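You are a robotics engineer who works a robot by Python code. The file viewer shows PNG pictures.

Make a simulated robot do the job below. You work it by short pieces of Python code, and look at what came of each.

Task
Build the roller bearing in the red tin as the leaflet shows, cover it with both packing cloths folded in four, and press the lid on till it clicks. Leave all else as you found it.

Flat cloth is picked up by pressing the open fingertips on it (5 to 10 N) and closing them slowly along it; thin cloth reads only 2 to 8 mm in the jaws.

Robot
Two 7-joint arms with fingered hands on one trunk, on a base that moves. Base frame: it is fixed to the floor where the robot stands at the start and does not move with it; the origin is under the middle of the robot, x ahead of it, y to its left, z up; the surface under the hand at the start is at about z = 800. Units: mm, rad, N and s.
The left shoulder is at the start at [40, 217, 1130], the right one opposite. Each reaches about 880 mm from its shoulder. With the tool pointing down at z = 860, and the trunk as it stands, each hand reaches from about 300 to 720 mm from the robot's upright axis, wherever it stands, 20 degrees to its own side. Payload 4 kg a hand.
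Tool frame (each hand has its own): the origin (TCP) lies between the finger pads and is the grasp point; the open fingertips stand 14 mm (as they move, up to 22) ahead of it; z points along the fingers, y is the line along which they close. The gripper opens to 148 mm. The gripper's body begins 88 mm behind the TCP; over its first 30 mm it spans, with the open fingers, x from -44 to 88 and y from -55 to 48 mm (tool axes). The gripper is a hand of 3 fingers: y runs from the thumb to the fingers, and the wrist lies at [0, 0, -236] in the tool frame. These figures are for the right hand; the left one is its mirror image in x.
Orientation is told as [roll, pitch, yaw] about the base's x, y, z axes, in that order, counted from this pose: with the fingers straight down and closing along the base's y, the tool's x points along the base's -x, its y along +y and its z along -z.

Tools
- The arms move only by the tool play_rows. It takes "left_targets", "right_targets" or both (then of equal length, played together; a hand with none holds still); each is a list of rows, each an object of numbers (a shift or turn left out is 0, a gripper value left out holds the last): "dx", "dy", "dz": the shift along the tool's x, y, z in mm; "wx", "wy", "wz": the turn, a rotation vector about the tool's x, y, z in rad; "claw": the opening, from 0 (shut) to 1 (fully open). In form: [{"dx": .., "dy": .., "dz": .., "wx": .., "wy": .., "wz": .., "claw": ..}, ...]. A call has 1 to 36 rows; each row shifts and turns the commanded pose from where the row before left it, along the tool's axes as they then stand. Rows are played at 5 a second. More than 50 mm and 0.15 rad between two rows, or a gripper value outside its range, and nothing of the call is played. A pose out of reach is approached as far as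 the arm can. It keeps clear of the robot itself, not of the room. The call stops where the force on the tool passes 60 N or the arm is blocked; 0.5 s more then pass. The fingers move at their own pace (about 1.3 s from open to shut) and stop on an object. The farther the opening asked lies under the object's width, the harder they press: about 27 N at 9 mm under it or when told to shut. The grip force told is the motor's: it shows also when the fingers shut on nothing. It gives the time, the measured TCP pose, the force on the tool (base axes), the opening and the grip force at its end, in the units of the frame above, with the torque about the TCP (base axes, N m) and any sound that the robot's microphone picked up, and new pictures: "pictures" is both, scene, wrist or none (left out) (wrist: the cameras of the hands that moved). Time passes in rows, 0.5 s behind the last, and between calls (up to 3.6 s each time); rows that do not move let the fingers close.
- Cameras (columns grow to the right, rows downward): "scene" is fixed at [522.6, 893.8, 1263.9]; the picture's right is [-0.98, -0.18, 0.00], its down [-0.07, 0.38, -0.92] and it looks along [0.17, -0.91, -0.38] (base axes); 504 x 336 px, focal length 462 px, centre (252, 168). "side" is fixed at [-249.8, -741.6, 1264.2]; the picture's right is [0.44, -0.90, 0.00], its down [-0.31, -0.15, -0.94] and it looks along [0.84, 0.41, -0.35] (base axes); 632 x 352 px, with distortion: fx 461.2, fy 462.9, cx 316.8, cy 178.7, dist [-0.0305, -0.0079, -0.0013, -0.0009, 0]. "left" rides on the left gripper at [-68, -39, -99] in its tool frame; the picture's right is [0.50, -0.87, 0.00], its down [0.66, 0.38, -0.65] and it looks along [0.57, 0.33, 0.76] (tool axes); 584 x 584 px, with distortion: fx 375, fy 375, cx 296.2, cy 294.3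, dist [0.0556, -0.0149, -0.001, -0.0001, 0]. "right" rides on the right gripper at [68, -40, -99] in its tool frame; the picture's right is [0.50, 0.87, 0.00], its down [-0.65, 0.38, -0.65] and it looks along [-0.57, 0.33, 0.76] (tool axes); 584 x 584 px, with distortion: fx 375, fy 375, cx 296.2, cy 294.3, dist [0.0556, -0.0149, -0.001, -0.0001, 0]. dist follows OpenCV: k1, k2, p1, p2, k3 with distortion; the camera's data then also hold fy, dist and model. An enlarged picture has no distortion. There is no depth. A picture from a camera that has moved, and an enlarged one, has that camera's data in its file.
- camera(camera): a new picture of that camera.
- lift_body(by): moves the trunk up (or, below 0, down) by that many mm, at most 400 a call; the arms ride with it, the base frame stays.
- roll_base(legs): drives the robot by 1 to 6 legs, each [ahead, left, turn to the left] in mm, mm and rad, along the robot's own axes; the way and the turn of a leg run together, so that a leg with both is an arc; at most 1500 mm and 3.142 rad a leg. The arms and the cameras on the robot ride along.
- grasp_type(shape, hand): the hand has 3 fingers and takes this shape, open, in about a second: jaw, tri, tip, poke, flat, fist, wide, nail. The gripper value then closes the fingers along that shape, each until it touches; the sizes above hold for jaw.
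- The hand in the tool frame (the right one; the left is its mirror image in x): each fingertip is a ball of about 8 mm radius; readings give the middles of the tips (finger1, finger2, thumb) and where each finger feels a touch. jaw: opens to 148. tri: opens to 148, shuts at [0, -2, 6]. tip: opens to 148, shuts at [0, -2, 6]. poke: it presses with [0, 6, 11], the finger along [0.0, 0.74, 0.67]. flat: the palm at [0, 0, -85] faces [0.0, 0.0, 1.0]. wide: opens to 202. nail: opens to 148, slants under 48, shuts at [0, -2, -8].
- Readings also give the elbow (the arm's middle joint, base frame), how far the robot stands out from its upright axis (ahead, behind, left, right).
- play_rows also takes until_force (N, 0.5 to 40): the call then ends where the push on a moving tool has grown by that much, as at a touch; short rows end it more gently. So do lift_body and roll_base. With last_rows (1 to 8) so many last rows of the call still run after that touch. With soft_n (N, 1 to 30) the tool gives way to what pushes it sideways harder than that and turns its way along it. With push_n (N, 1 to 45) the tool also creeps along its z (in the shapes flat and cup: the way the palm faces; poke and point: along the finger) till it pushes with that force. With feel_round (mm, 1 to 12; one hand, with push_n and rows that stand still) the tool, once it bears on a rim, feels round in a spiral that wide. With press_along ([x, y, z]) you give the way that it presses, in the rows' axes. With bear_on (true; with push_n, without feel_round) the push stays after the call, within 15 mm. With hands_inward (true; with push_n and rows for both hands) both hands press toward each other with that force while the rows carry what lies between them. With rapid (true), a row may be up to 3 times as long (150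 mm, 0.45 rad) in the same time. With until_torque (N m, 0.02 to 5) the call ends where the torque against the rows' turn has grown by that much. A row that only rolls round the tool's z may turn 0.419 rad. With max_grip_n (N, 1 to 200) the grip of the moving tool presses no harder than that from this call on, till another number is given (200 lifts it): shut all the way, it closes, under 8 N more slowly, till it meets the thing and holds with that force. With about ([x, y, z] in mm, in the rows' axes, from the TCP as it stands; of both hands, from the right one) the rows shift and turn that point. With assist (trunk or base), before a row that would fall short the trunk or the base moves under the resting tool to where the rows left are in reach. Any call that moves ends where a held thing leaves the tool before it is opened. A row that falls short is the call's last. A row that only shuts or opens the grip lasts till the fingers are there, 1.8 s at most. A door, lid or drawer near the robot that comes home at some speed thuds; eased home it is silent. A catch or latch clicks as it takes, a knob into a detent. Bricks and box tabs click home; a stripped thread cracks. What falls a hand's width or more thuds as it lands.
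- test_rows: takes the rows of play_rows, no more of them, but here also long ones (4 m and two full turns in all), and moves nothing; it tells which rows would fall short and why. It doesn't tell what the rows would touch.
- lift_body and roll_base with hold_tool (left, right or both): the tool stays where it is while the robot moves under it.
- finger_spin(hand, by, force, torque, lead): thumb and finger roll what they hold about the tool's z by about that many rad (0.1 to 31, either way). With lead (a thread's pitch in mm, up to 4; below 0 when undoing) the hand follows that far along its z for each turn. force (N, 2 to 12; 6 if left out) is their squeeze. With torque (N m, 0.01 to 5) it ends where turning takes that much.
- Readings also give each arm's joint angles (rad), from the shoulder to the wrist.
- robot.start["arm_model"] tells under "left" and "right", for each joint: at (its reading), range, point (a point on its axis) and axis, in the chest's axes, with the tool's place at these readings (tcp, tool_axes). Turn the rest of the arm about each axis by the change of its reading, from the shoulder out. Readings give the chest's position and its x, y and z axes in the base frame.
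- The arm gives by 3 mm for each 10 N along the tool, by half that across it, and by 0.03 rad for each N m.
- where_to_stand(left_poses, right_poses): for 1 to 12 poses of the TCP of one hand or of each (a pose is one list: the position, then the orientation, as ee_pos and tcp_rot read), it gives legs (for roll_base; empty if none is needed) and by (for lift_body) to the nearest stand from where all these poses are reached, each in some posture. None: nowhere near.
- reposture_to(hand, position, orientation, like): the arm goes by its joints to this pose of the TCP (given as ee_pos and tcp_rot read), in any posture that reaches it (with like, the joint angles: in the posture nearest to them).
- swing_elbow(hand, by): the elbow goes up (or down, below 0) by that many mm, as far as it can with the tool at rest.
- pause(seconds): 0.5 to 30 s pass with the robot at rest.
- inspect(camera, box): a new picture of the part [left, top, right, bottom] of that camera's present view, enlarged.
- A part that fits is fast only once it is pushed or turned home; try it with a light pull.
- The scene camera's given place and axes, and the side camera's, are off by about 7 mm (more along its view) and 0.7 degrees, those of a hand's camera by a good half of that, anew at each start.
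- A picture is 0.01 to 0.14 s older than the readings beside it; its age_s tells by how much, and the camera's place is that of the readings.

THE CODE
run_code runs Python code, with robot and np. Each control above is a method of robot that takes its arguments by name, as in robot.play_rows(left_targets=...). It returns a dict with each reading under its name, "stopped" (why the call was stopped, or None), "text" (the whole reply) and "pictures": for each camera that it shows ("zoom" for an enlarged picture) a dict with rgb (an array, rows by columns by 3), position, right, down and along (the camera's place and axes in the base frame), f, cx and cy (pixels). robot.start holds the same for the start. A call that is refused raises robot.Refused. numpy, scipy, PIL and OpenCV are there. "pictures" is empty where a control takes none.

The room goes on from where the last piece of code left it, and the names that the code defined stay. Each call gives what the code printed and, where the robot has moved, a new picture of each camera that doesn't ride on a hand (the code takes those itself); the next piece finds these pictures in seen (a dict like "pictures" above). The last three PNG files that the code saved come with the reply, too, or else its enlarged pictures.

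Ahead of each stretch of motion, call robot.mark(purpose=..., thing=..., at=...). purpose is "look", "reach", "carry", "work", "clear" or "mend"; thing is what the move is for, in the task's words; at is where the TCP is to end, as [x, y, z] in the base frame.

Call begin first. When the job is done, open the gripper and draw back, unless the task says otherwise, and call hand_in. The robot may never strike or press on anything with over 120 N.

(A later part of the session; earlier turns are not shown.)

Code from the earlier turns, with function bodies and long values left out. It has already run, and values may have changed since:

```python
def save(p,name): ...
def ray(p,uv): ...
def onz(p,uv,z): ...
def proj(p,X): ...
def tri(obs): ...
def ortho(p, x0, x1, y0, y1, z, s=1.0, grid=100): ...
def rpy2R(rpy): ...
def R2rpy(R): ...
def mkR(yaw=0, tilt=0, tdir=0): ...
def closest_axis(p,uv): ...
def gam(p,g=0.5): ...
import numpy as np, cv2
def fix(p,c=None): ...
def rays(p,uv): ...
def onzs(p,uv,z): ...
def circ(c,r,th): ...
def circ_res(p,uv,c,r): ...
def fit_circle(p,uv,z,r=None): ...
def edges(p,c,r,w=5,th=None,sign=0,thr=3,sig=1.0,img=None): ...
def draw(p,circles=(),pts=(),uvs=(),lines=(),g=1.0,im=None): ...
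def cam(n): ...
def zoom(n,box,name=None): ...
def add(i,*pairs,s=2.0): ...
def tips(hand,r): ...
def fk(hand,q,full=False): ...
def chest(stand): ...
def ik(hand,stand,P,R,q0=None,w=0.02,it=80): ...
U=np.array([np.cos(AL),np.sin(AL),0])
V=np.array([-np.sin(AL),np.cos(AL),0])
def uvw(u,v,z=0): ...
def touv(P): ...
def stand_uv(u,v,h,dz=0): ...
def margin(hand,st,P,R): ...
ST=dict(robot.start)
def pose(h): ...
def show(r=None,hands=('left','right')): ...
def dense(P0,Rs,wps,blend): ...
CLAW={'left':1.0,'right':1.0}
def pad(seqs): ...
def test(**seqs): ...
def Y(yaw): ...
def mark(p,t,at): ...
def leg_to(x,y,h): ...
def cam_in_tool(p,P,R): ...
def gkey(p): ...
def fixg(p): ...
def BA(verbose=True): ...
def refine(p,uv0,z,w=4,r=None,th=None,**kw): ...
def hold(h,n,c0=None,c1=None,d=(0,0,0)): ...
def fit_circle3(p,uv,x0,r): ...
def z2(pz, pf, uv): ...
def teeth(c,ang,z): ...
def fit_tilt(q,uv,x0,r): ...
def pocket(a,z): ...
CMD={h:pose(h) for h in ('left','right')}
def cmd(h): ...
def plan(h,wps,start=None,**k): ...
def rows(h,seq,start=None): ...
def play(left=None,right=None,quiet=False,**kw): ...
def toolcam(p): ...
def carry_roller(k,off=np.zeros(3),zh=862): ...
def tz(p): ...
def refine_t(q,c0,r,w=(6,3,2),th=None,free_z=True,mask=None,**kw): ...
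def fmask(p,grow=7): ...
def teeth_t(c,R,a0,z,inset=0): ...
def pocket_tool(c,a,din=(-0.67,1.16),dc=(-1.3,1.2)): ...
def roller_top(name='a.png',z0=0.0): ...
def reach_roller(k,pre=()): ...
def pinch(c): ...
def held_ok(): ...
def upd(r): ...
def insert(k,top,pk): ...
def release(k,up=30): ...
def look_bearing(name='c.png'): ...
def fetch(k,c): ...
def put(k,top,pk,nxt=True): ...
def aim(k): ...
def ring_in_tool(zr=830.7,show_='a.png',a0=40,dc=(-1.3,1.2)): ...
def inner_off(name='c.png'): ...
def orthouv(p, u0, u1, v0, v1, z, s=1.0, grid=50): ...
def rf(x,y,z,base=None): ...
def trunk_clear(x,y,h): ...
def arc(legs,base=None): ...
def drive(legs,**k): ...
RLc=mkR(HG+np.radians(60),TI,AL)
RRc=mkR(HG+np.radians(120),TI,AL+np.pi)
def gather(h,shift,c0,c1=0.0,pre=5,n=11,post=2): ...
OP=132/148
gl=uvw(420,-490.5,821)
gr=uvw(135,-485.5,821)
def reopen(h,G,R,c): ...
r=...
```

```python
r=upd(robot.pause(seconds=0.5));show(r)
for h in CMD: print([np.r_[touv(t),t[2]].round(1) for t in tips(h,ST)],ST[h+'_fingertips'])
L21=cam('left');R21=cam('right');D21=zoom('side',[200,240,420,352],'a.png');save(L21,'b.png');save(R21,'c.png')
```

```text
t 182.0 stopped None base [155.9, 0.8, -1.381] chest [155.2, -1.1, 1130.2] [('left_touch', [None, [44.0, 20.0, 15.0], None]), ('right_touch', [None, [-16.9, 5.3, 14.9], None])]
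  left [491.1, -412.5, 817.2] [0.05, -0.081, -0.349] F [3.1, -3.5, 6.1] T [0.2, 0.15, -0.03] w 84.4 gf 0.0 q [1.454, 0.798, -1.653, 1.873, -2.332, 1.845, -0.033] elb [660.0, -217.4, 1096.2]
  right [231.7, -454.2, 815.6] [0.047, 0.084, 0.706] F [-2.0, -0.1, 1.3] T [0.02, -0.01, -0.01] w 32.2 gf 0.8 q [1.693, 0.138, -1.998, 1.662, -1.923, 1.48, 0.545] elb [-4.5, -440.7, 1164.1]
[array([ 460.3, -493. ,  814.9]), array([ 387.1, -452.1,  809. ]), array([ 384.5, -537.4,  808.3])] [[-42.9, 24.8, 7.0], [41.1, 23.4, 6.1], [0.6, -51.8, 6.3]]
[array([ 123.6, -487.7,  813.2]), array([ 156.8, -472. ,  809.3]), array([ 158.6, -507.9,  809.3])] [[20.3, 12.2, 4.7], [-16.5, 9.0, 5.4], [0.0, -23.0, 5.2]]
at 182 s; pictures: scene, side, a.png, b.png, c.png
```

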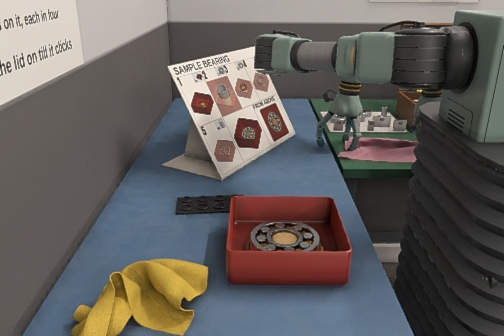

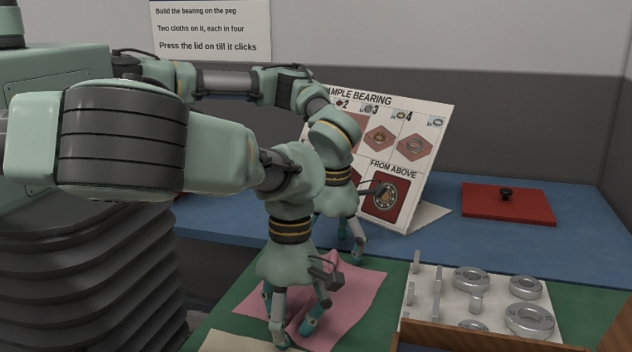

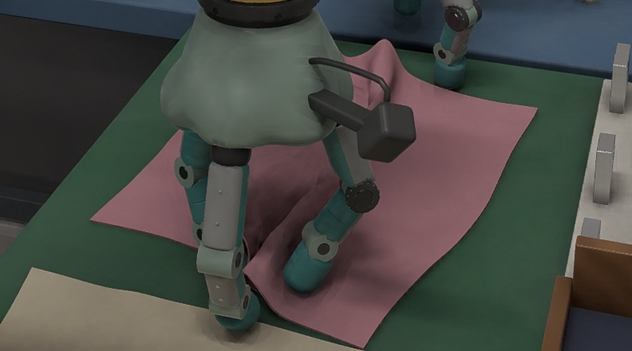

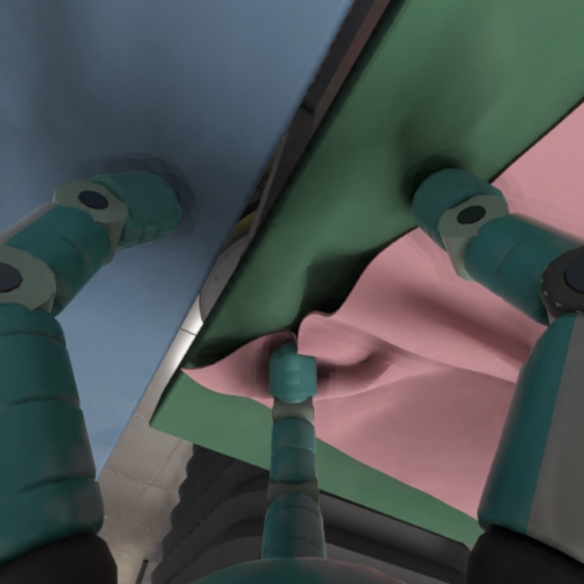

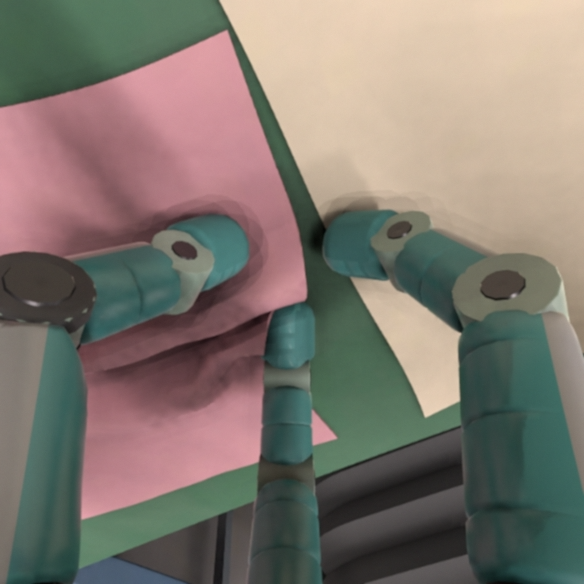

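```python
print([touv(x).round(0) for x in onzs(fixg(D21),[(536,108),(363,347),(90,220)],798)],touv(onz(fixg(L21),(183,368),798)).round(0),touv(onz(fixg(R21),(228,30),798)).round(0),touv(onz(fixg(R21),(336,438),798)).round(0))
print([touv(x).round(0) for x in onzs(fixg(R21),[(305,302),(85,370),(325,230),(425,417)],800)])
zoom('right',[70,200,370,500],'a.png');zoom('left',[170,170,520,520],'b.png');zoom('side',[255,305,345,352],'c.png')
```

```text
[array([ 368., -602.]), array([ 123., -551.]), array([ 179., -375.])] [ 425. -405.] [ 124. -551.] [ 182. -371.]
[array([ 149., -467.]), array([ 243., -487.]), array([ 128., -491.]), array([ 134., -363.])]
at 182 s; pictures: a.png, b.png, c.png
```

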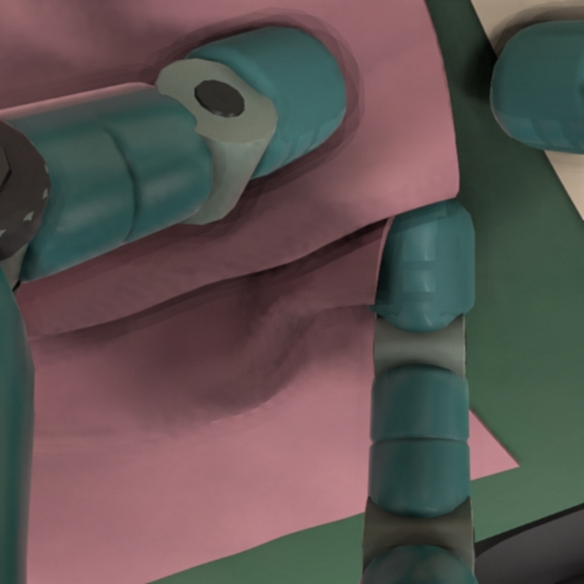

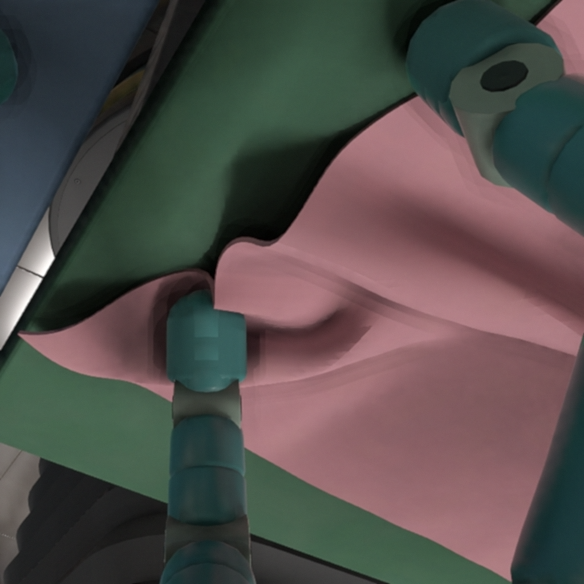

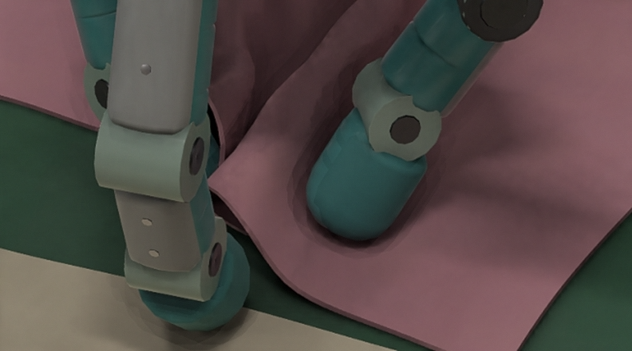

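```python
for h in CMD: CMD[h]=pose(h)
CLAW['right']=32/148;CLAW['left']=85/148;OP=54/148
gl=uvw(339,-559,820);gr=uvw(168,-524,820)
RLc=Y(np.radians(-76));RRc=Y(np.radians(70.4))
PL,RL=cmd('left');PR,RR=cmd('right')
sL=plan('left',[(PL+[0,0,42],RL,None),(gl+[0,0,40],RLc,OP),(gl,None,None)],v=26,acc=9,blend=22)
sR=plan('right',[(PR+[0,0,44],RR,None),(gr+[0,0,40],RRc,OP),(gr,None,None)],v=26,acc=9,blend=18,n=len(sL))
test(left=sL,right=sR)
```

```text
14 rows: every row is in reach
left fingertips at the last pose, as now bent (base frame): [[466.0, -524.0, 811.0], [445.0, -443.0, 811.0], [381.0, -501.0, 811.0]]
right fingertips at the last pose, as now bent (base frame): [[241.0, -500.0, 814.0], [255.0, -467.0, 814.0], [279.0, -492.0, 814.0]]
at 182 s; pictures: scene, side
```

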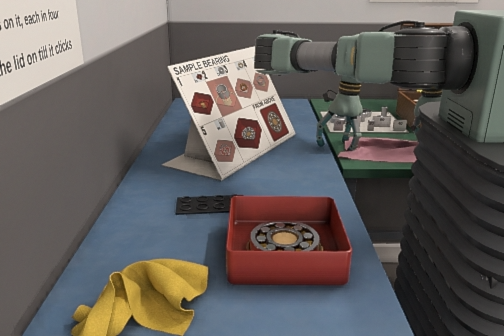

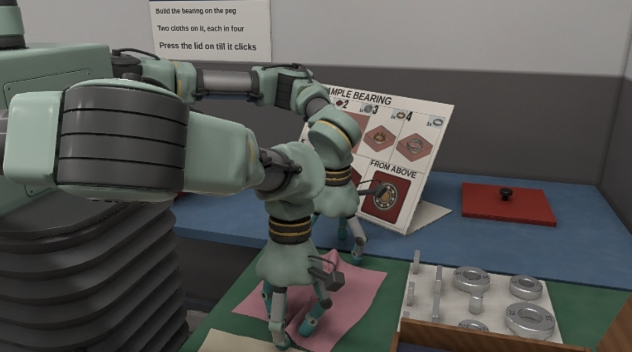

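```python
sL=plan('left',[(PL+[0,0,45],RL,None),(gl+[0,0,42],RLc,OP),(gl+[0,0,25],None,None)],v=26,acc=9,blend=22)
sR=plan('right',[(PR+[0,0,46],RR,None),(gr+[0,0,42],RRc,OP),(gr+[0,0,25],None,None)],v=26,acc=9,blend=18,n=len(sL))
mark('mend','pink packing cloth',gl)
r=play(left=sL,right=sR)
L22=cam('left');R22=cam('right');D22=zoom('side',[200,240,420,352],'a.png');save(L22,'b.png');save(R22,'c.png')
```

```text
t 185.2 stopped None base [155.9, 0.9, -1.381] chest [154.2, -2.1, 1128.8] []
  left [431.7, -489.3, 843.3] [-0.001, -0.003, -1.329] F [0.2, -0.6, -0.6] T [0.02, 0.02, -0.02] w 54.7 gf 0.2 q [1.567, 0.59, -1.723, 1.604, -2.101, 1.693, -1.021] elb [608.6, -274.6, 1123.0]
  right [259.4, -484.9, 842.8] [-0.001, 0.001, 1.228] F [-0.1, 0.5, 0.1] T [0.01, 0.0, 0.02] w 52.9 gf 0.1 q [1.726, 0.134, -1.965, 1.531, -1.806, 1.429, -0.11] elb [-4.9, -438.4, 1176.0]
   meas-cmd left [-0.9  0.8 -1.7]
   meas-cmd right [ 1.3  1.1 -2.2]
at 185 s; pictures: scene, side, a.png, b.png, c.png
```

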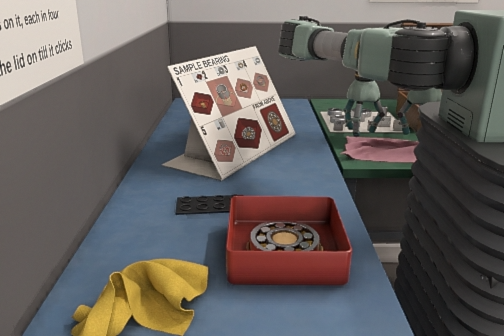

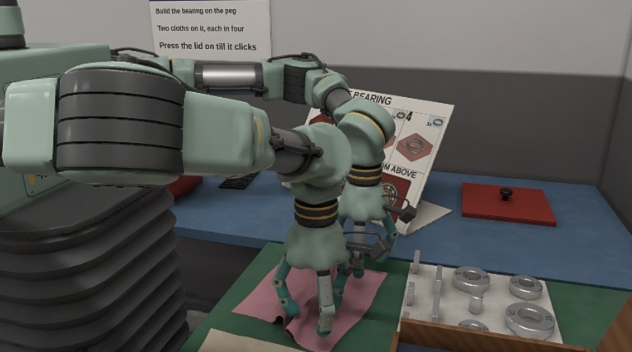

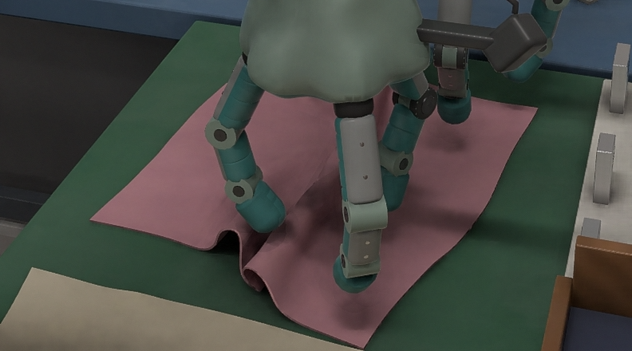

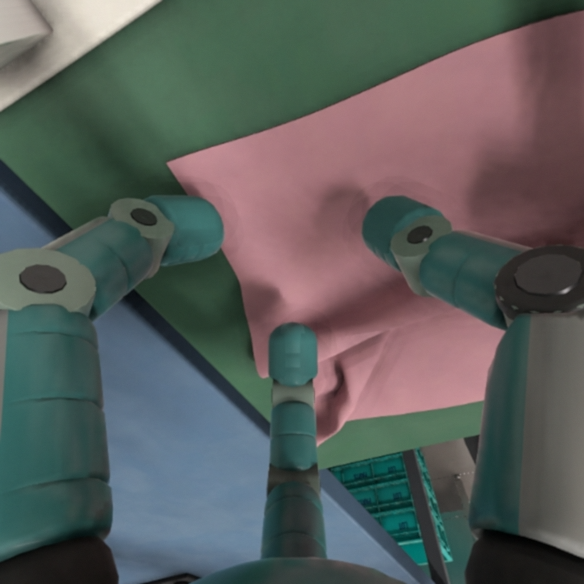

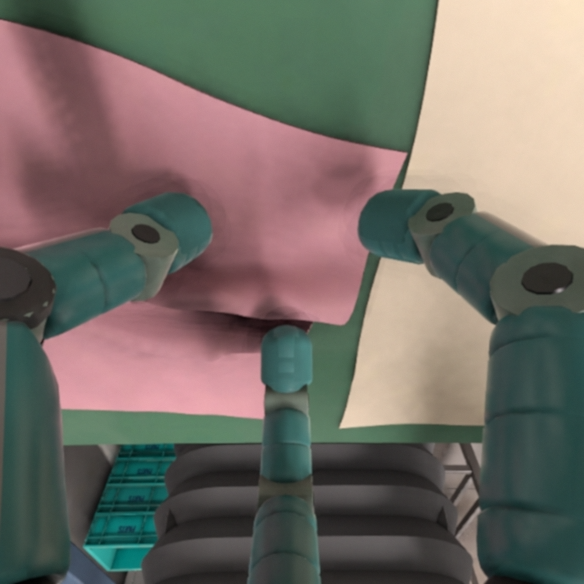

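```python
def landing(h,G=None,R=None,op=None,z=798,extra=3):
    P,R0_=pose(h);G=P if G is None else G;R=R0_ if R is None else R;r_=(op if op is not None else ST[h+'_grip_width'])/2+8+extra
    return [np.r_[(G+R@np.array([r_*np.cos(a),r_*np.sin(a),0]))[:2],z] for a in np.radians([30,150,270])]
save(draw(fixg(L22),circles=[(t,5) for t in landing('left')]),'a.png');save(draw(fixg(R22),circles=[(t,5) for t in landing('right')]),'b.png')
print([touv(t).round(0) for t in landing('left')],[touv(t).round(0) for t in landing('right')])
print('FL',touv(onz(fixg(L22),(167,162),798)),'FR',touv(onz(fixg(R22),(407,153),798)),touv(onz(fixg(R22),(348,323),812)),touv(onz(fixg(R22),(200,95),798)))
```

```text
[array([ 355., -524.]), array([ 359., -590.]), array([ 300., -560.])] [array([ 137., -542.]), array([ 169., -486.]), array([ 202., -542.])]
FL [ 369.016 -603.474] FR [ 124.402 -552.244] [ 140.555 -477.818] [ 197.496 -571.11 ]
at 185 s; pictures: a.png, b.png
```

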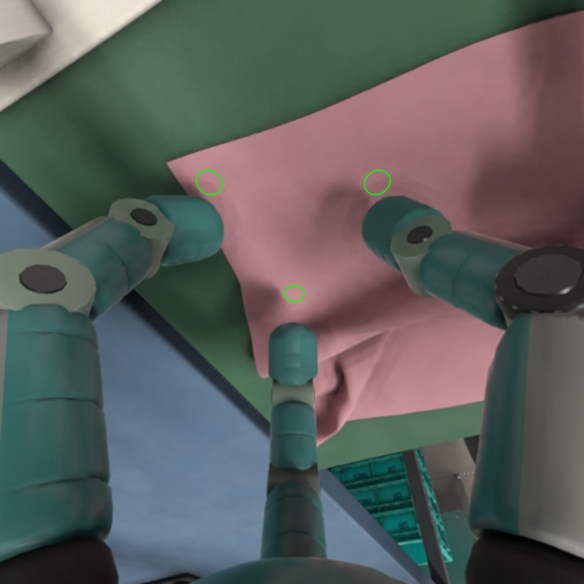

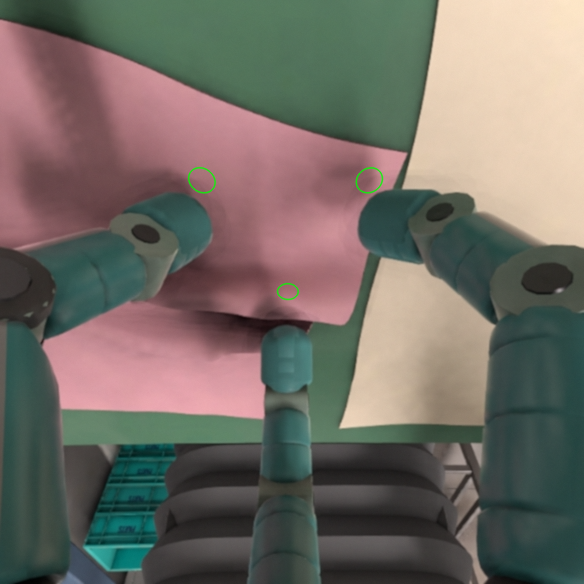

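```python
OP=51/148
gl=uvw(339,-561,818.5);gr=uvw(168,-529,818.5)
sL=plan('left',[(gl,RLc,OP)],v=14,acc=7);sR=plan('right',[(gr,RRc,OP)],v=14,acc=7,n=len(sL))
r=play(left=sL,right=sR)
r=play(left=[(*cmd('left'),None)]*7,right=[(*cmd('right'),None)]*7,push_n=9,max_grip_n=7)
print(r['left_mean force'],r['right_mean force'])
for h in CMD: print([np.r_[touv(t),t[2]].round(1) for t in tips(h,ST)],ST[h+'_fingertips'])
save(cam('left'),'a.png');save(cam('right'),'b.png')
```

```text
t 187.2 stopped None base [155.9, 0.9, -1.381] chest [154.3, -2.0, 1128.8] []
  left [431.9, -490.9, 815.4] [0.001, -0.003, -1.329] F [0.4, -0.1, 1.0] T [0.01, -0.02, -0.01] w 50.1 gf 0.1 q [1.518, 0.579, -1.731, 1.58, -2.122, 1.649, -1.011] elb [604.3, -276.1, 1108.5]
  right [260.7, -489.7, 817.0] [0.001, -0.001, 1.228] F [0.6, -0.7, 1.1] T [0.05, 0.04, 0.0] w 51.7 gf 0.1 q [1.676, 0.122, -1.983, 1.489, -1.827, 1.398, -0.112] elb [0.5, -439.3, 1157.9]
   meas-cmd left [-1.1  1.2 -3.1]
   meas-cmd right [ 1.7  1.2 -1.5]
t 188.8 stopped None base [155.9, 0.9, -1.381] chest [152.9, -1.2, 1130.3] []
  left [430.5, -491.7, 816.7] [0.004, -0.006, -1.327] F [0.8, 0.2, 9.4] T [0.01, -0.16, -0.03] w 52.6 gf 0.0 q [1.517, 0.576, -1.733, 1.571, -2.124, 1.648, -1.012] elb [603.4, -279.4, 1108.9]
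  right [260.1, -491.2, 816.4] [0.001, 0.0, 1.226] F [0.1, -1.6, 10.1] T [0.19, 0.08, -0.06] w 52.2 gf 0.0 q [1.672, 0.119, -1.984, 1.478, -1.826, 1.398, -0.119] elb [5.1, -439.8, 1153.1]
   meas-cmd left [0. 0. 0.]
   meas-cmd right [0. 0. 0.]
[0.25, 0.12, 7.06] [-0.05, 0.08, 6.45]
[array([ 355.7, -587.7,  810.4]), array([ 351.1, -528.6,  810.3]), array([ 303.3, -561.8,  811.1])] [[-28.7, 17.2, 6.5], [30.6, 16.5, 6.3], [0.6, -33.4, 5.5]]
[array([ 138.6, -547.2,  810.2]), array([ 168.6, -495.4,  811.9]), array([ 198.2, -547.1,  811.2])] [[30.5, 17.5, 6.2], [-29.3, 17.4, 4.5], [0.7, -34.1, 5.2]]
at 189 s; pictures: scene, side, a.png, b.png
```

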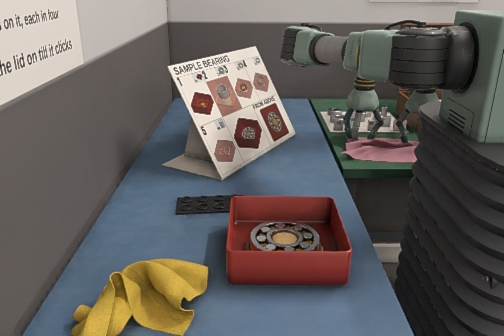

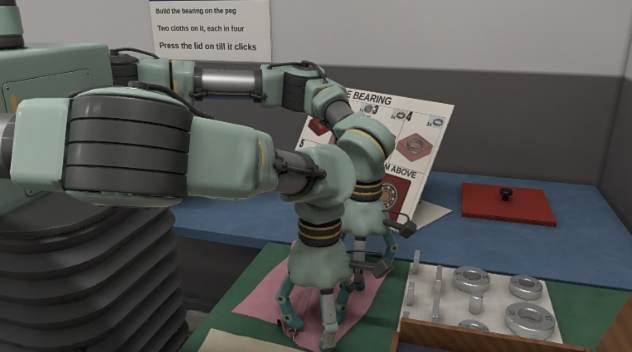

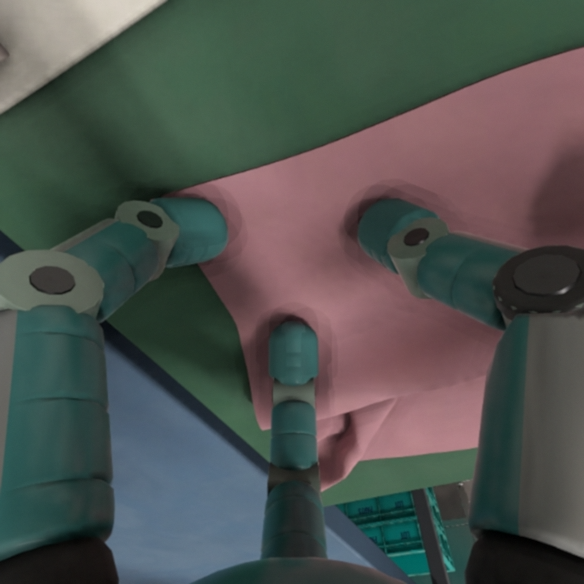

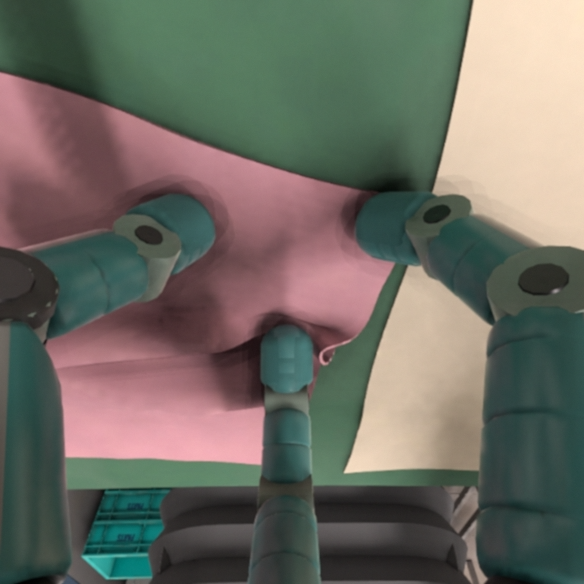

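```python
mark('work','pink packing cloth',pose('left')[0]-9*U)
dz=np.array([0,0,-2.5])
r=play(left=gather('left',-9*U+2*V+dz,OP,0.0,pre=0,n=12,post=3),right=gather('right',9*U-2*V+dz,OP,0.0,pre=0,n=12,post=3),push_n=9,max_grip_n=7)
for h in CMD: print([np.r_[touv(t),t[2]].round(1) for t in tips(h,ST)],ST[h+'_fingertips'])
zoom('left',[150,130,450,430],'a.png');zoom('right',[140,130,440,430],'b.png');zoom('side',[240,280,370,352],'c.png')
```

```text
t 192.2 stopped stopped in row 6 (right hand): the held thing left the tool; the commanded pose is now the measured one base [155.9, 0.8, -1.381] chest [153.7, -2.3, 1129.1] []
  left [425.4, -493.2, 812.9] [-0.015, -0.01, -1.326] F [-1.9, 0.0, 4.4] T [-0.03, 0.09, -0.02] w 24.7 gf 7.0 q [1.506, 0.574, -1.723, 1.58, -2.122, 1.632, -0.995] elb [605.2, -273.9, 1106.2]
  right [263.5, -488.3, 814.7] [0.006, -0.007, 1.229] F [-0.1, 0.7, 1.2] T [0.03, 0.03, 0.0] w 26.4 gf 7.0 q [1.667, 0.108, -1.983, 1.47, -1.819, 1.401, -0.126] elb [5.7, -438.2, 1153.5]
   meas-cmd left [0. 0. 0.]
   meas-cmd right [0. 0. 0.]
[array([ 337.2, -569.5,  811.5]), array([ 336.2, -550.9,  809.7]), array([ 315.1, -561.3,  811. ])] [[-9.1, 5.3, 1.4], [9.5, 5.5, 3.0], [0.5, -16.2, 2.1]]
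[array([ 162.2, -534.1,  811.9]), array([ 172.3, -508.8,  812. ]), array([ 187. , -535.1,  811.1])] [[11.3, 5.8, 2.8], [-15.7, 9.6, 2.9], [-0.2, -16.2, 3.5]]
at 193 s; pictures: scene, side, a.png, b.png, c.png
```

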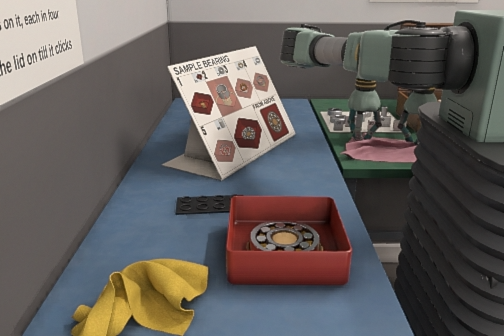

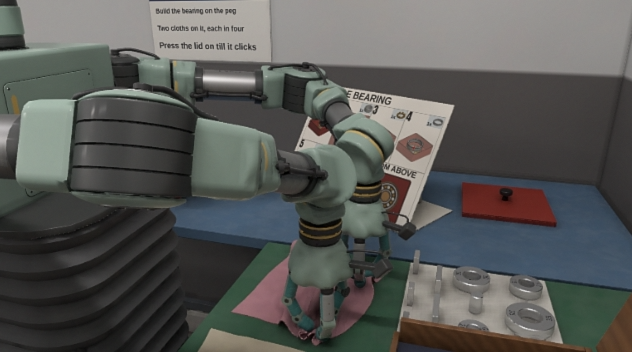

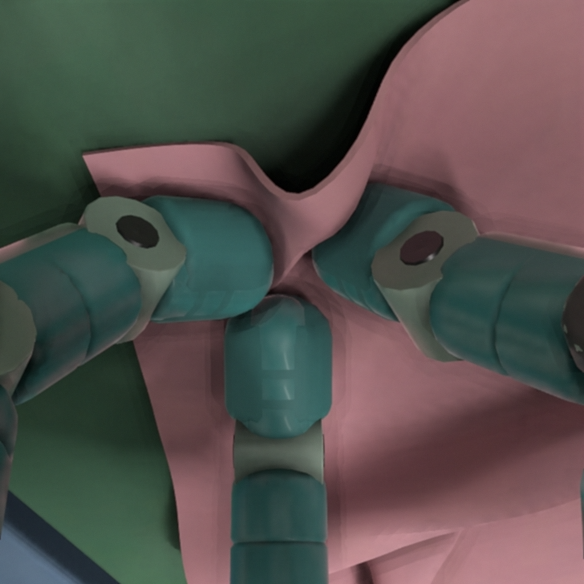

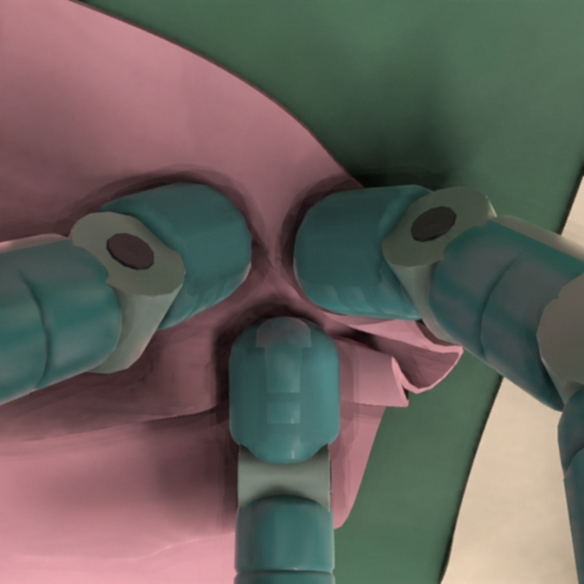

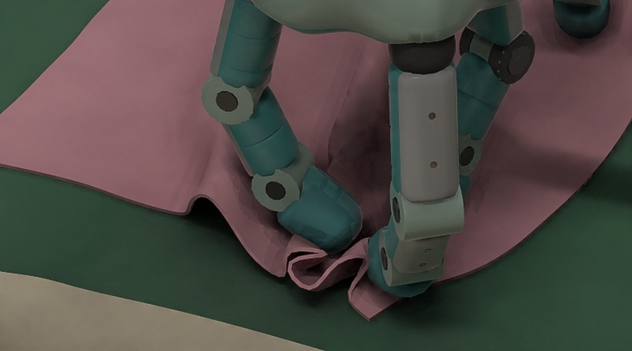

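```python
PL,RL=cmd('left');PR,RR=cmd('right')
sL=[(PL-[0,0,1.0],RL,None),(PL-[0,0,1.5],RL,0.0)]+[(PL-[0,0,1.5],RL,None)]*5
sR=[(PR-[0,0,1.5],RR,None),(PR-[0,0,2.5],RR,0.0)]+[(PR-[0,0,2.5],RR,None)]*5
r=play(left=sL,right=sR,push_n=7,max_grip_n=18)
for h in CMD: print([np.r_[touv(t),t[2]].round(1) for t in tips(h,ST)],ST[h+'_fingertips'])
zoom('left',[150,130,450,430],'a.png');zoom('right',[140,130,440,430],'b.png');zoom('side',[240,280,370,352],'c.png')
```

```text
t 194.4 stopped None base [155.9, 0.9, -1.381] chest [154.0, -0.9, 1130.2] []
  left [425.6, -492.0, 812.4] [-0.011, -0.014, -1.325] F [-0.2, -0.8, 7.5] T [0.0, 0.05, 0.04] w 15.5 gf 17.7 q [1.504, 0.574, -1.723, 1.574, -2.126, 1.63, -0.997] elb [605.1, -278.6, 1107.7]
  right [264.8, -488.3, 811.1] [-0.001, -0.005, 1.23] F [1.0, -0.2, 9.1] T [-0.05, -0.05, 0.05] w 18.0 gf 18.7 q [1.662, 0.108, -1.983, 1.466, -1.824, 1.393, -0.122] elb [5.9, -437.3, 1152.1]
   meas-cmd left [0. 0. 0.]
   meas-cmd right [0. 0. 0.]
[array([ 334.3, -565.2,  810.6]), array([ 333.8, -552.3,  810.5]), array([ 320.5, -560. ,  809.4])] [[-5.8, 2.2, 1.9], [7.2, 2.6, 1.8], [0.4, -11.2, 3.1]]
[array([ 169.2, -530.6,  810.4]), array([ 173.8, -516.6,  809.5]), array([ 182.3, -531.2,  808.6])] [[5.2, 2.7, 0.7], [-9.2, 5.7, 1.6], [-0.8, -8.9, 2.5]]
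at 194 s; pictures: scene, side, a.png, b.png, c.png
```

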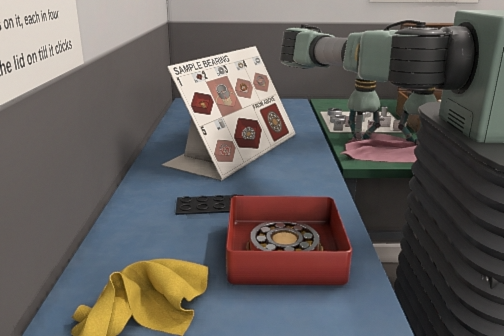

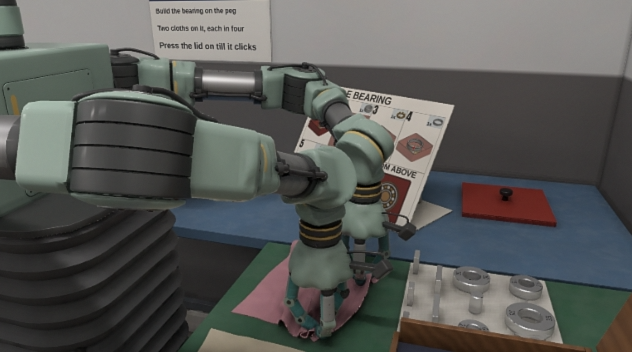

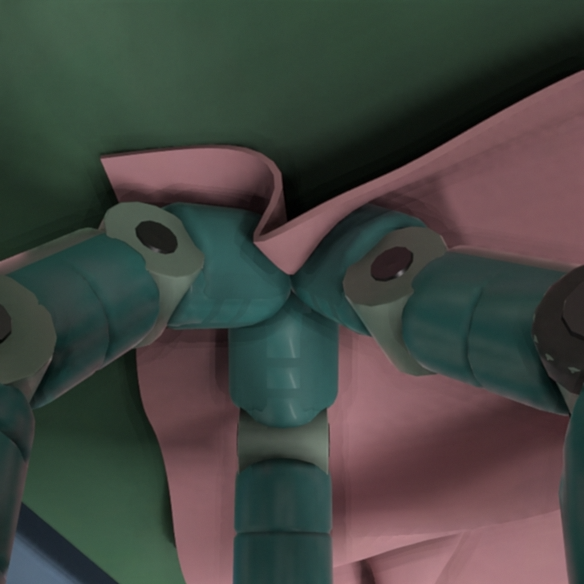

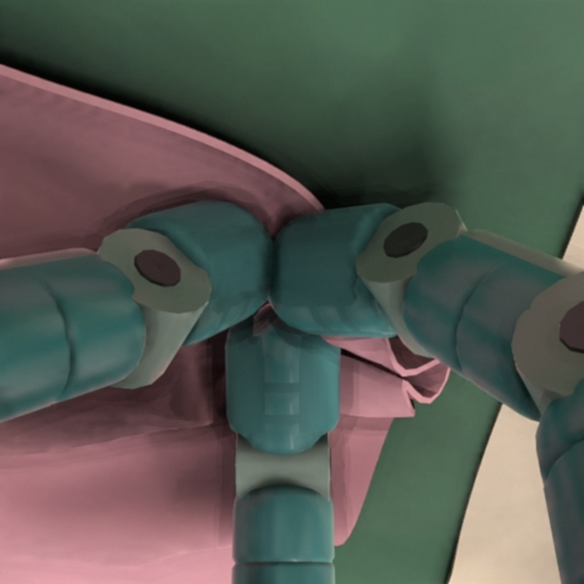

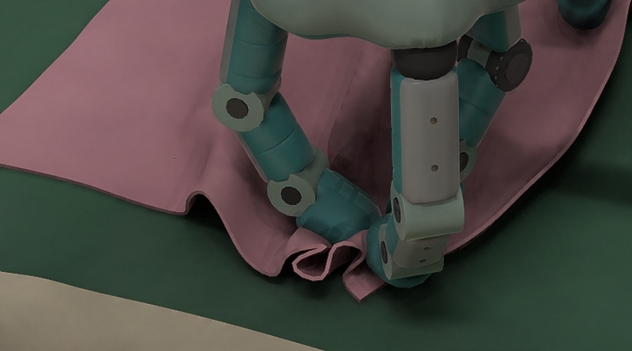

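```python
PL,RL=cmd('left');PR,RR=cmd('right')
sL=plan('left',[(PL+[0,0,62],RLc,None)],v=16,acc=5);sR=plan('right',[(PR+[0,0,63],RRc,None)],v=16,acc=5,n=len(sL))
mark('carry','pink packing cloth',PL+[0,0,62])
r=play(left=sL,right=sR)
for h in CMD: print([np.r_[touv(t),t[2]].round(1) for t in tips(h,ST)],ST[h+'_fingertips'])
save(cam('left'),'a.png');save(cam('right'),'b.png');zoom('side',[200,230,420,352],'c.png')
```

```text
t 196.3 stopped None base [155.9, 0.9, -1.381] chest [154.3, -3.0, 1129.7] []
  left [426.2, -492.4, 871.5] [-0.002, 0.001, -1.326] F [1.0, 0.2, 0.4] T [0.01, 0.01, -0.01] w 13.9 gf 18.4 q [1.625, 0.576, -1.721, 1.593, -2.066, 1.738, -1.042] elb [603.4, -278.0, 1142.6]
  right [264.1, -488.1, 870.2] [0.004, -0.007, 1.229] F [0.4, 0.6, 0.2] T [-0.01, -0.02, -0.01] w 17.0 gf 18.0 q [1.772, 0.124, -1.943, 1.501, -1.761, 1.478, -0.164] elb [0.3, -435.0, 1191.4]
   meas-cmd left [ 0.6 -0.4 -2.9]
   meas-cmd right [-0.7  0.2 -3.9]
[array([ 334.9, -565.7,  869.6]), array([ 334.4, -552.7,  869.7]), array([ 321.1, -560.4,  868.4])] [[-5.8, 2.2, 1.9], [7.2, 2.6, 1.8], [0.4, -11.2, 3.1]]
[array([ 168.6, -530.3,  869.5]), array([ 174.2, -517.5,  868.3]), array([ 180.9, -531.7,  868.2])] [[5.2, 2.7, 0.7], [-8.7, 4.2, 2.0], [0.3, -8.7, 2.0]]
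at 196 s; pictures: scene, side, a.png, b.png, c.png
```

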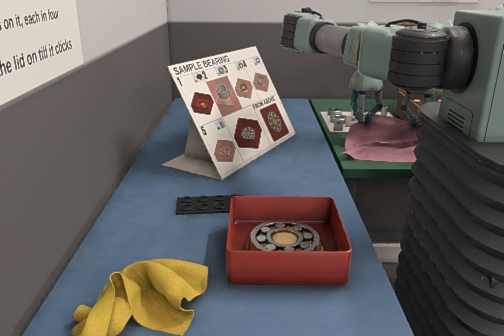

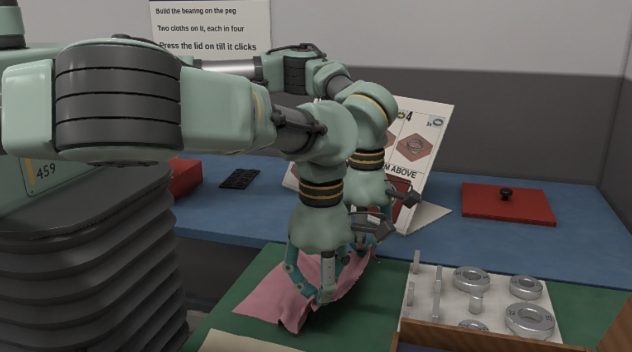

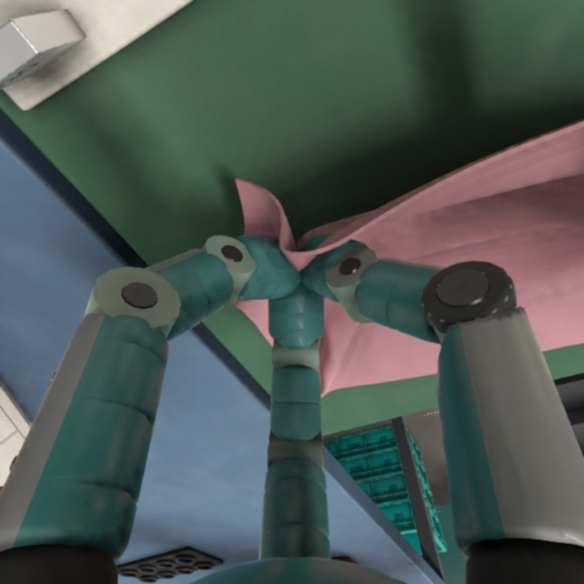

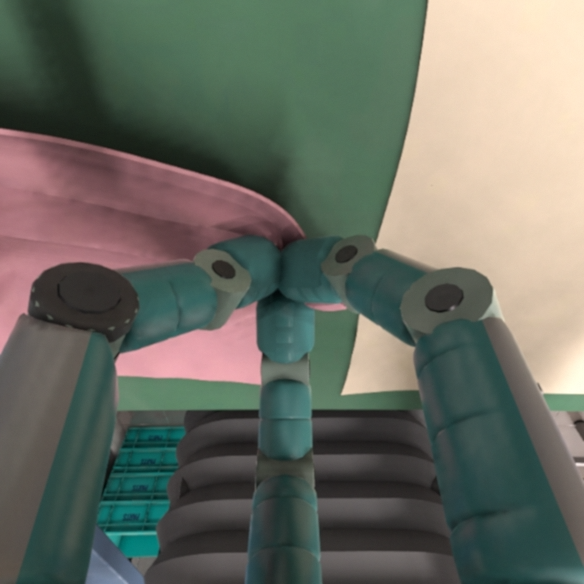

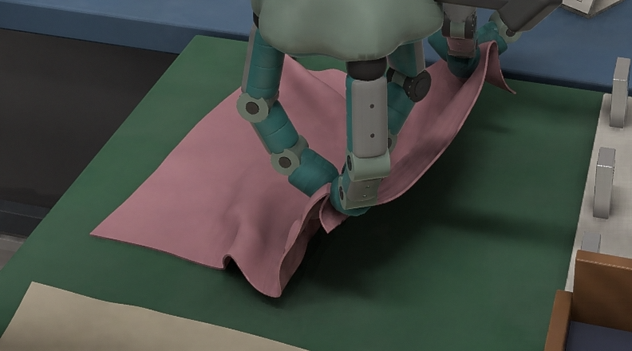

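```python
RLc=Y(np.radians(-65));RRc=Y(np.radians(80))
sL=plan('left',[(uvw(365,-530,1052),RLc,None)],v=28,acc=7);sR=plan('right',[(uvw(197,-530,1052),RRc,None)],v=28,acc=7,n=len(sL))
test(left=sL,right=sR)
mark('work','pink packing cloth',uvw(365,-530,1052))
r=play(left=sL,right=sR)
L23=cam('left');R23=cam('right');save(L23,'a.png');save(R23,'b.png');S23=zoom('scene',[320,50,440,170],'c.png')
```

```text
11 rows: every row is in reach
left fingertips at the last pose, as now bent (base frame): [[459.0, -463.0, 1047.0], [453.0, -451.0, 1047.0], [443.0, -463.0, 1046.0]]
right fingertips at the last pose, as now bent (base frame): [[283.0, -492.0, 1048.0], [284.0, -478.0, 1048.0], [296.0, -489.0, 1047.0]]
t 199.2 stopped None base [155.8, 0.9, -1.381] chest [154.4, -2.6, 1129.7] []
  left [453.3, -458.3, 1048.1] [0.002, 0.005, -1.137] F [-0.3, -0.3, -0.1] T [-0.01, -0.04, -0.02] w 13.8 gf 18.7 q [1.986, 0.649, -1.71, 1.616, -1.934, 2.056, -1.065] elb [622.6, -233.2, 1250.6]
  right [287.5, -486.9, 1049.0] [0.006, -0.004, 1.391] F [0.4, 1.1, -0.3] T [0.0, -0.01, 0.02] w 11.3 gf 18.3 q [2.07, 0.051, -1.861, 1.304, -1.576, 1.785, -0.6] elb [20.8, -394.9, 1300.3]
   meas-cmd left [ 0.2 -1.3 -3.9]
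   meas-cmd right [-0.2 -0.2 -3. ]
at 202 s; pictures: scene, side, a.png, b.png, c.png
```

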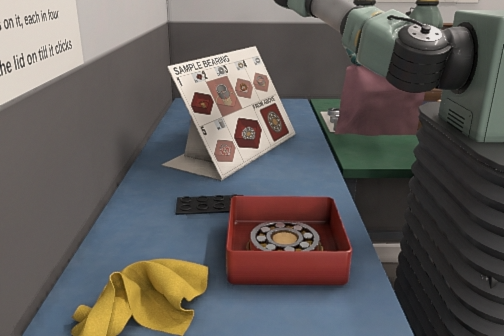

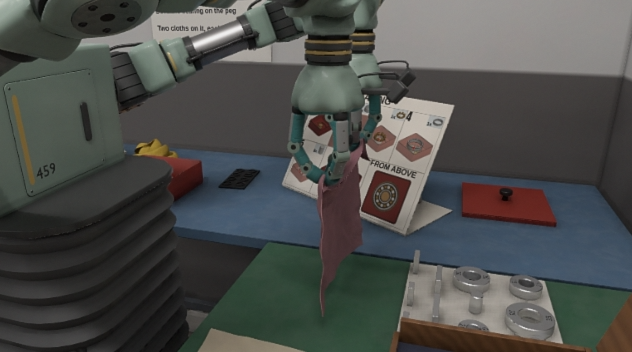

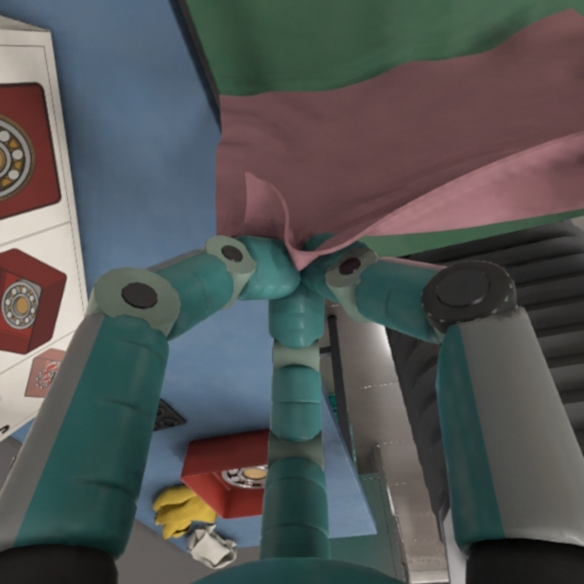

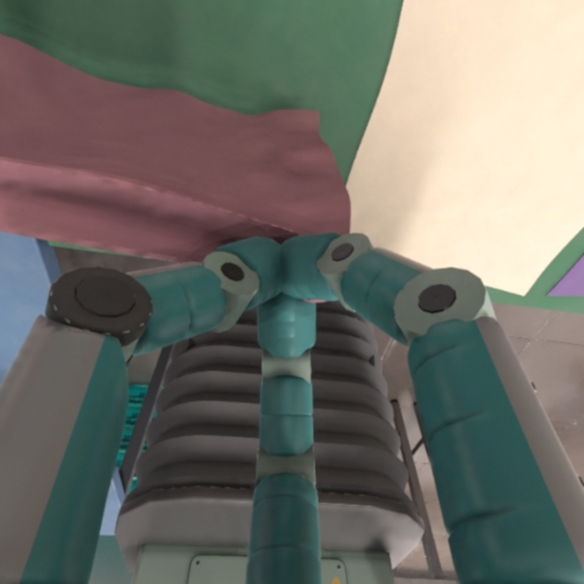

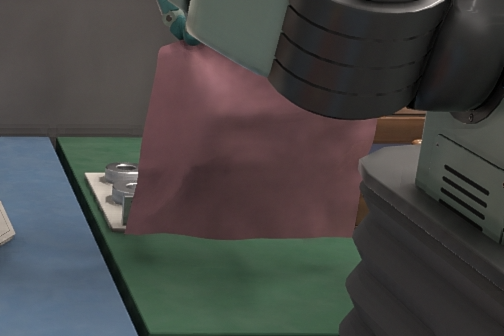

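```python
D23=zoom('side',[280,130,420,330],'a.png');zoom('right',[484,200,584,320],'b.png')
for n,obs in dict(BL=[(S23,(125,233)),(L23,(220,96))],BR=[(S23,(353,237)),(R23,(318,112)),(L23,(574,10))]).items():
    X,e=tri([(fixg(p),uv) for p,uv in obs]);print(n,touv(X).round(1),X[2].round(1),np.round(e,1))
for h in CMD: print(touv(pose(h)[0]),pose(h)[0][2])
print([touv(x).round(0) for x in onzs(fixg(R23),[(524,295),(546,295),(583,255),(400,0),(350,185)],798)])
```

```text
BL [ 416.3 -551.5] 825.0 [3. 3.]
BR [ 172.3 -531.8] 826.3 [0.6 3.2 3.3]
[ 364.99  -531.321] 1048.1
[ 196.746 -530.112] 1049.0
[array([-116., -360.]), array([-141., -364.]), array([-146., -424.]), array([ 128., -602.]), array([ 126., -463.])]
at 202 s; pictures: a.png, b.png
```

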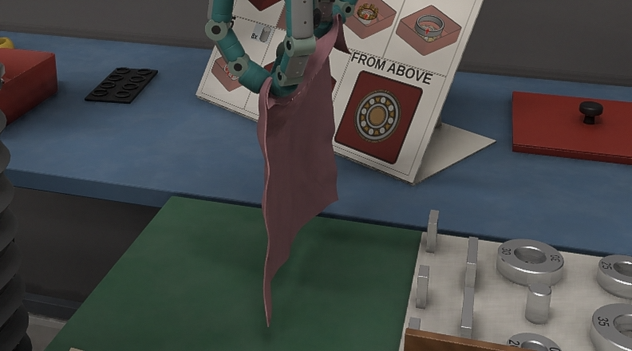

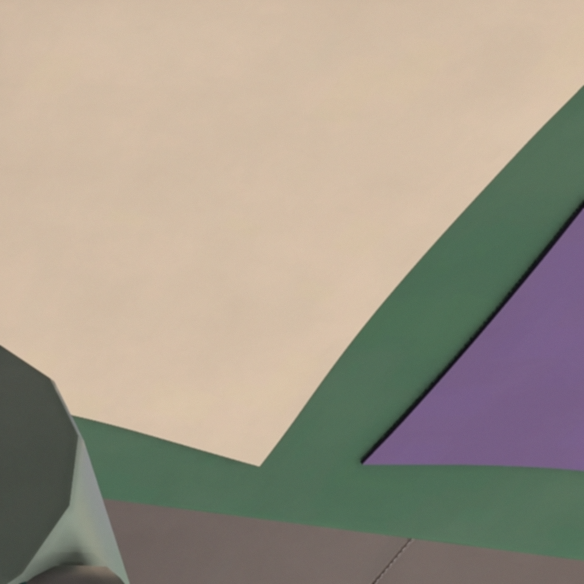

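```python
PR,RR=cmd('right')
sR=plan('right',[(PR,Y(np.radians(125)),None)],v=42,w=0.14,acc=20)
test(right=sR);mark('look','packing cloths',PR)
r=play(right=sR)
R24=cam('right');save(R24,'a.png');save(orthouv(fixg(R24),-700,250,-950,-250,798,1.0),'b.png')
```

```text
8 rows: every row is in reach
right fingertips at the last pose, as now bent (base frame): [[289.0, -492.0, 1047.0], [278.0, -484.0, 1046.0], [293.0, -483.0, 1046.0]]
t 203.9 stopped None base [155.9, 0.9, -1.381] chest [154.6, -2.6, 1129.7] []
  right [287.4, -487.0, 1049.2] [0.003, -0.008, 2.177] F [0.4, 0.5, 0.0] T [-0.02, -0.02, -0.03] w 10.3 gf 17.2 q [2.072, 0.049, -1.862, 1.302, -1.574, 1.785, -1.388] elb [21.1, -395.1, 1298.9]
   meas-cmd right [-0.3 -0.3 -2.8]
at 204 s; pictures: scene, side, a.png, b.png
```

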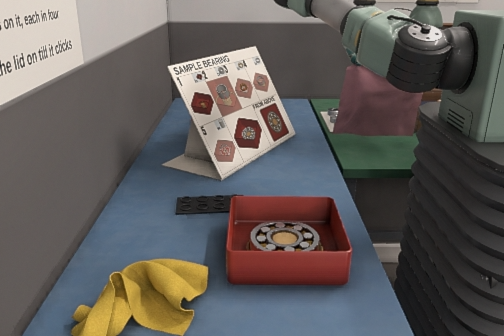

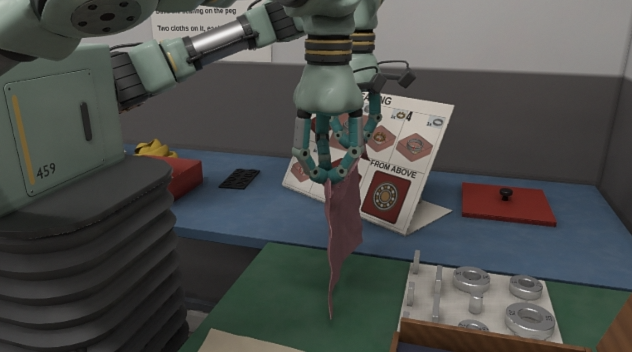

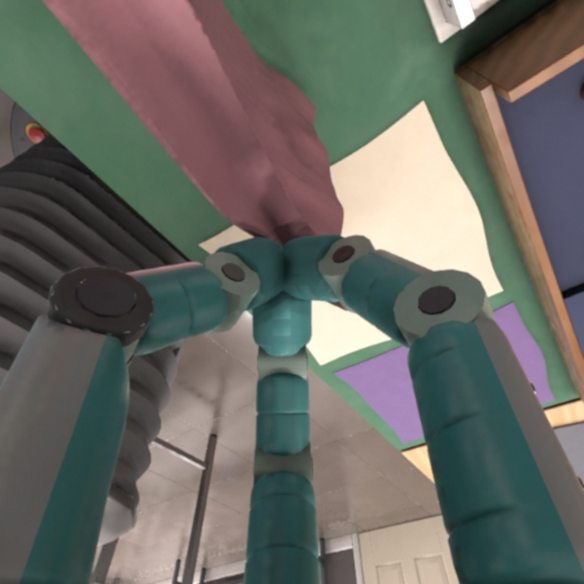

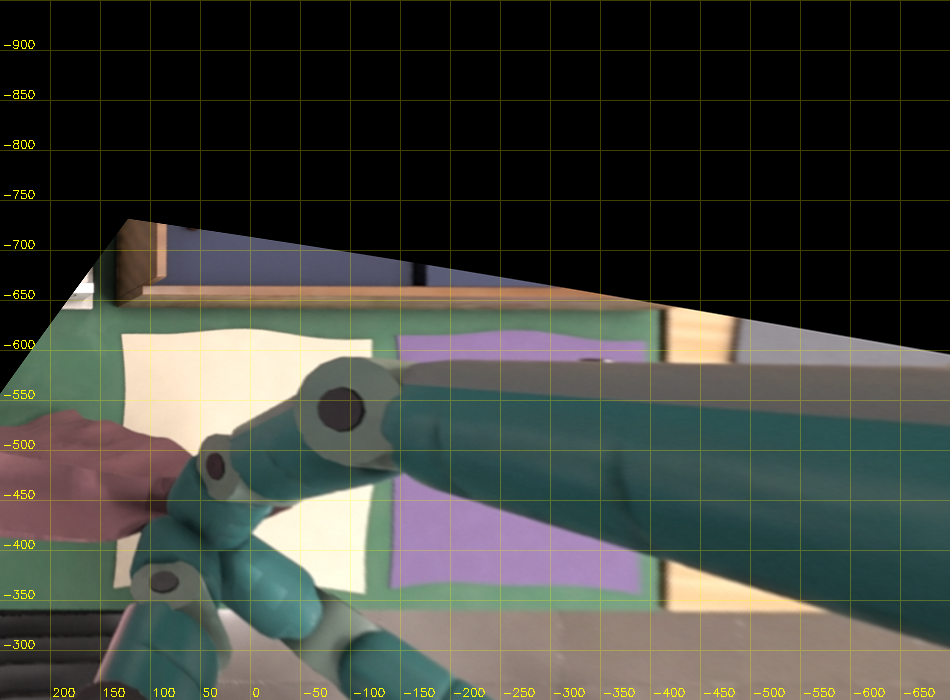

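```python
zoom('right',[320,280,584,470],'c.png')
PR,RR=cmd('right')
r=play(right=plan('right',[(PR,Y(np.radians(99)),None)],v=42,w=0.14,acc=20))
R25=cam('right');save(R25,'a.png');save(orthouv(fixg(R25),-700,250,-950,-250,798,1.0),'b.png')
```

```text
t 205.7 stopped None base [155.9, 0.9, -1.381] chest [154.5, -2.6, 1129.7] []
  right [287.0, -487.2, 1049.4] [-0.002, -0.004, 1.73] F [0.3, 0.2, 0.1] T [0.01, 0.01, 0.01] w 10.2 gf 17.9 q [2.07, 0.054, -1.859, 1.309, -1.576, 1.78, -0.935] elb [19.7, -396.0, 1296.1]
   meas-cmd right [-0.7 -0.5 -2.6]
at 206 s; pictures: scene, side, c.png, a.png, b.png
```

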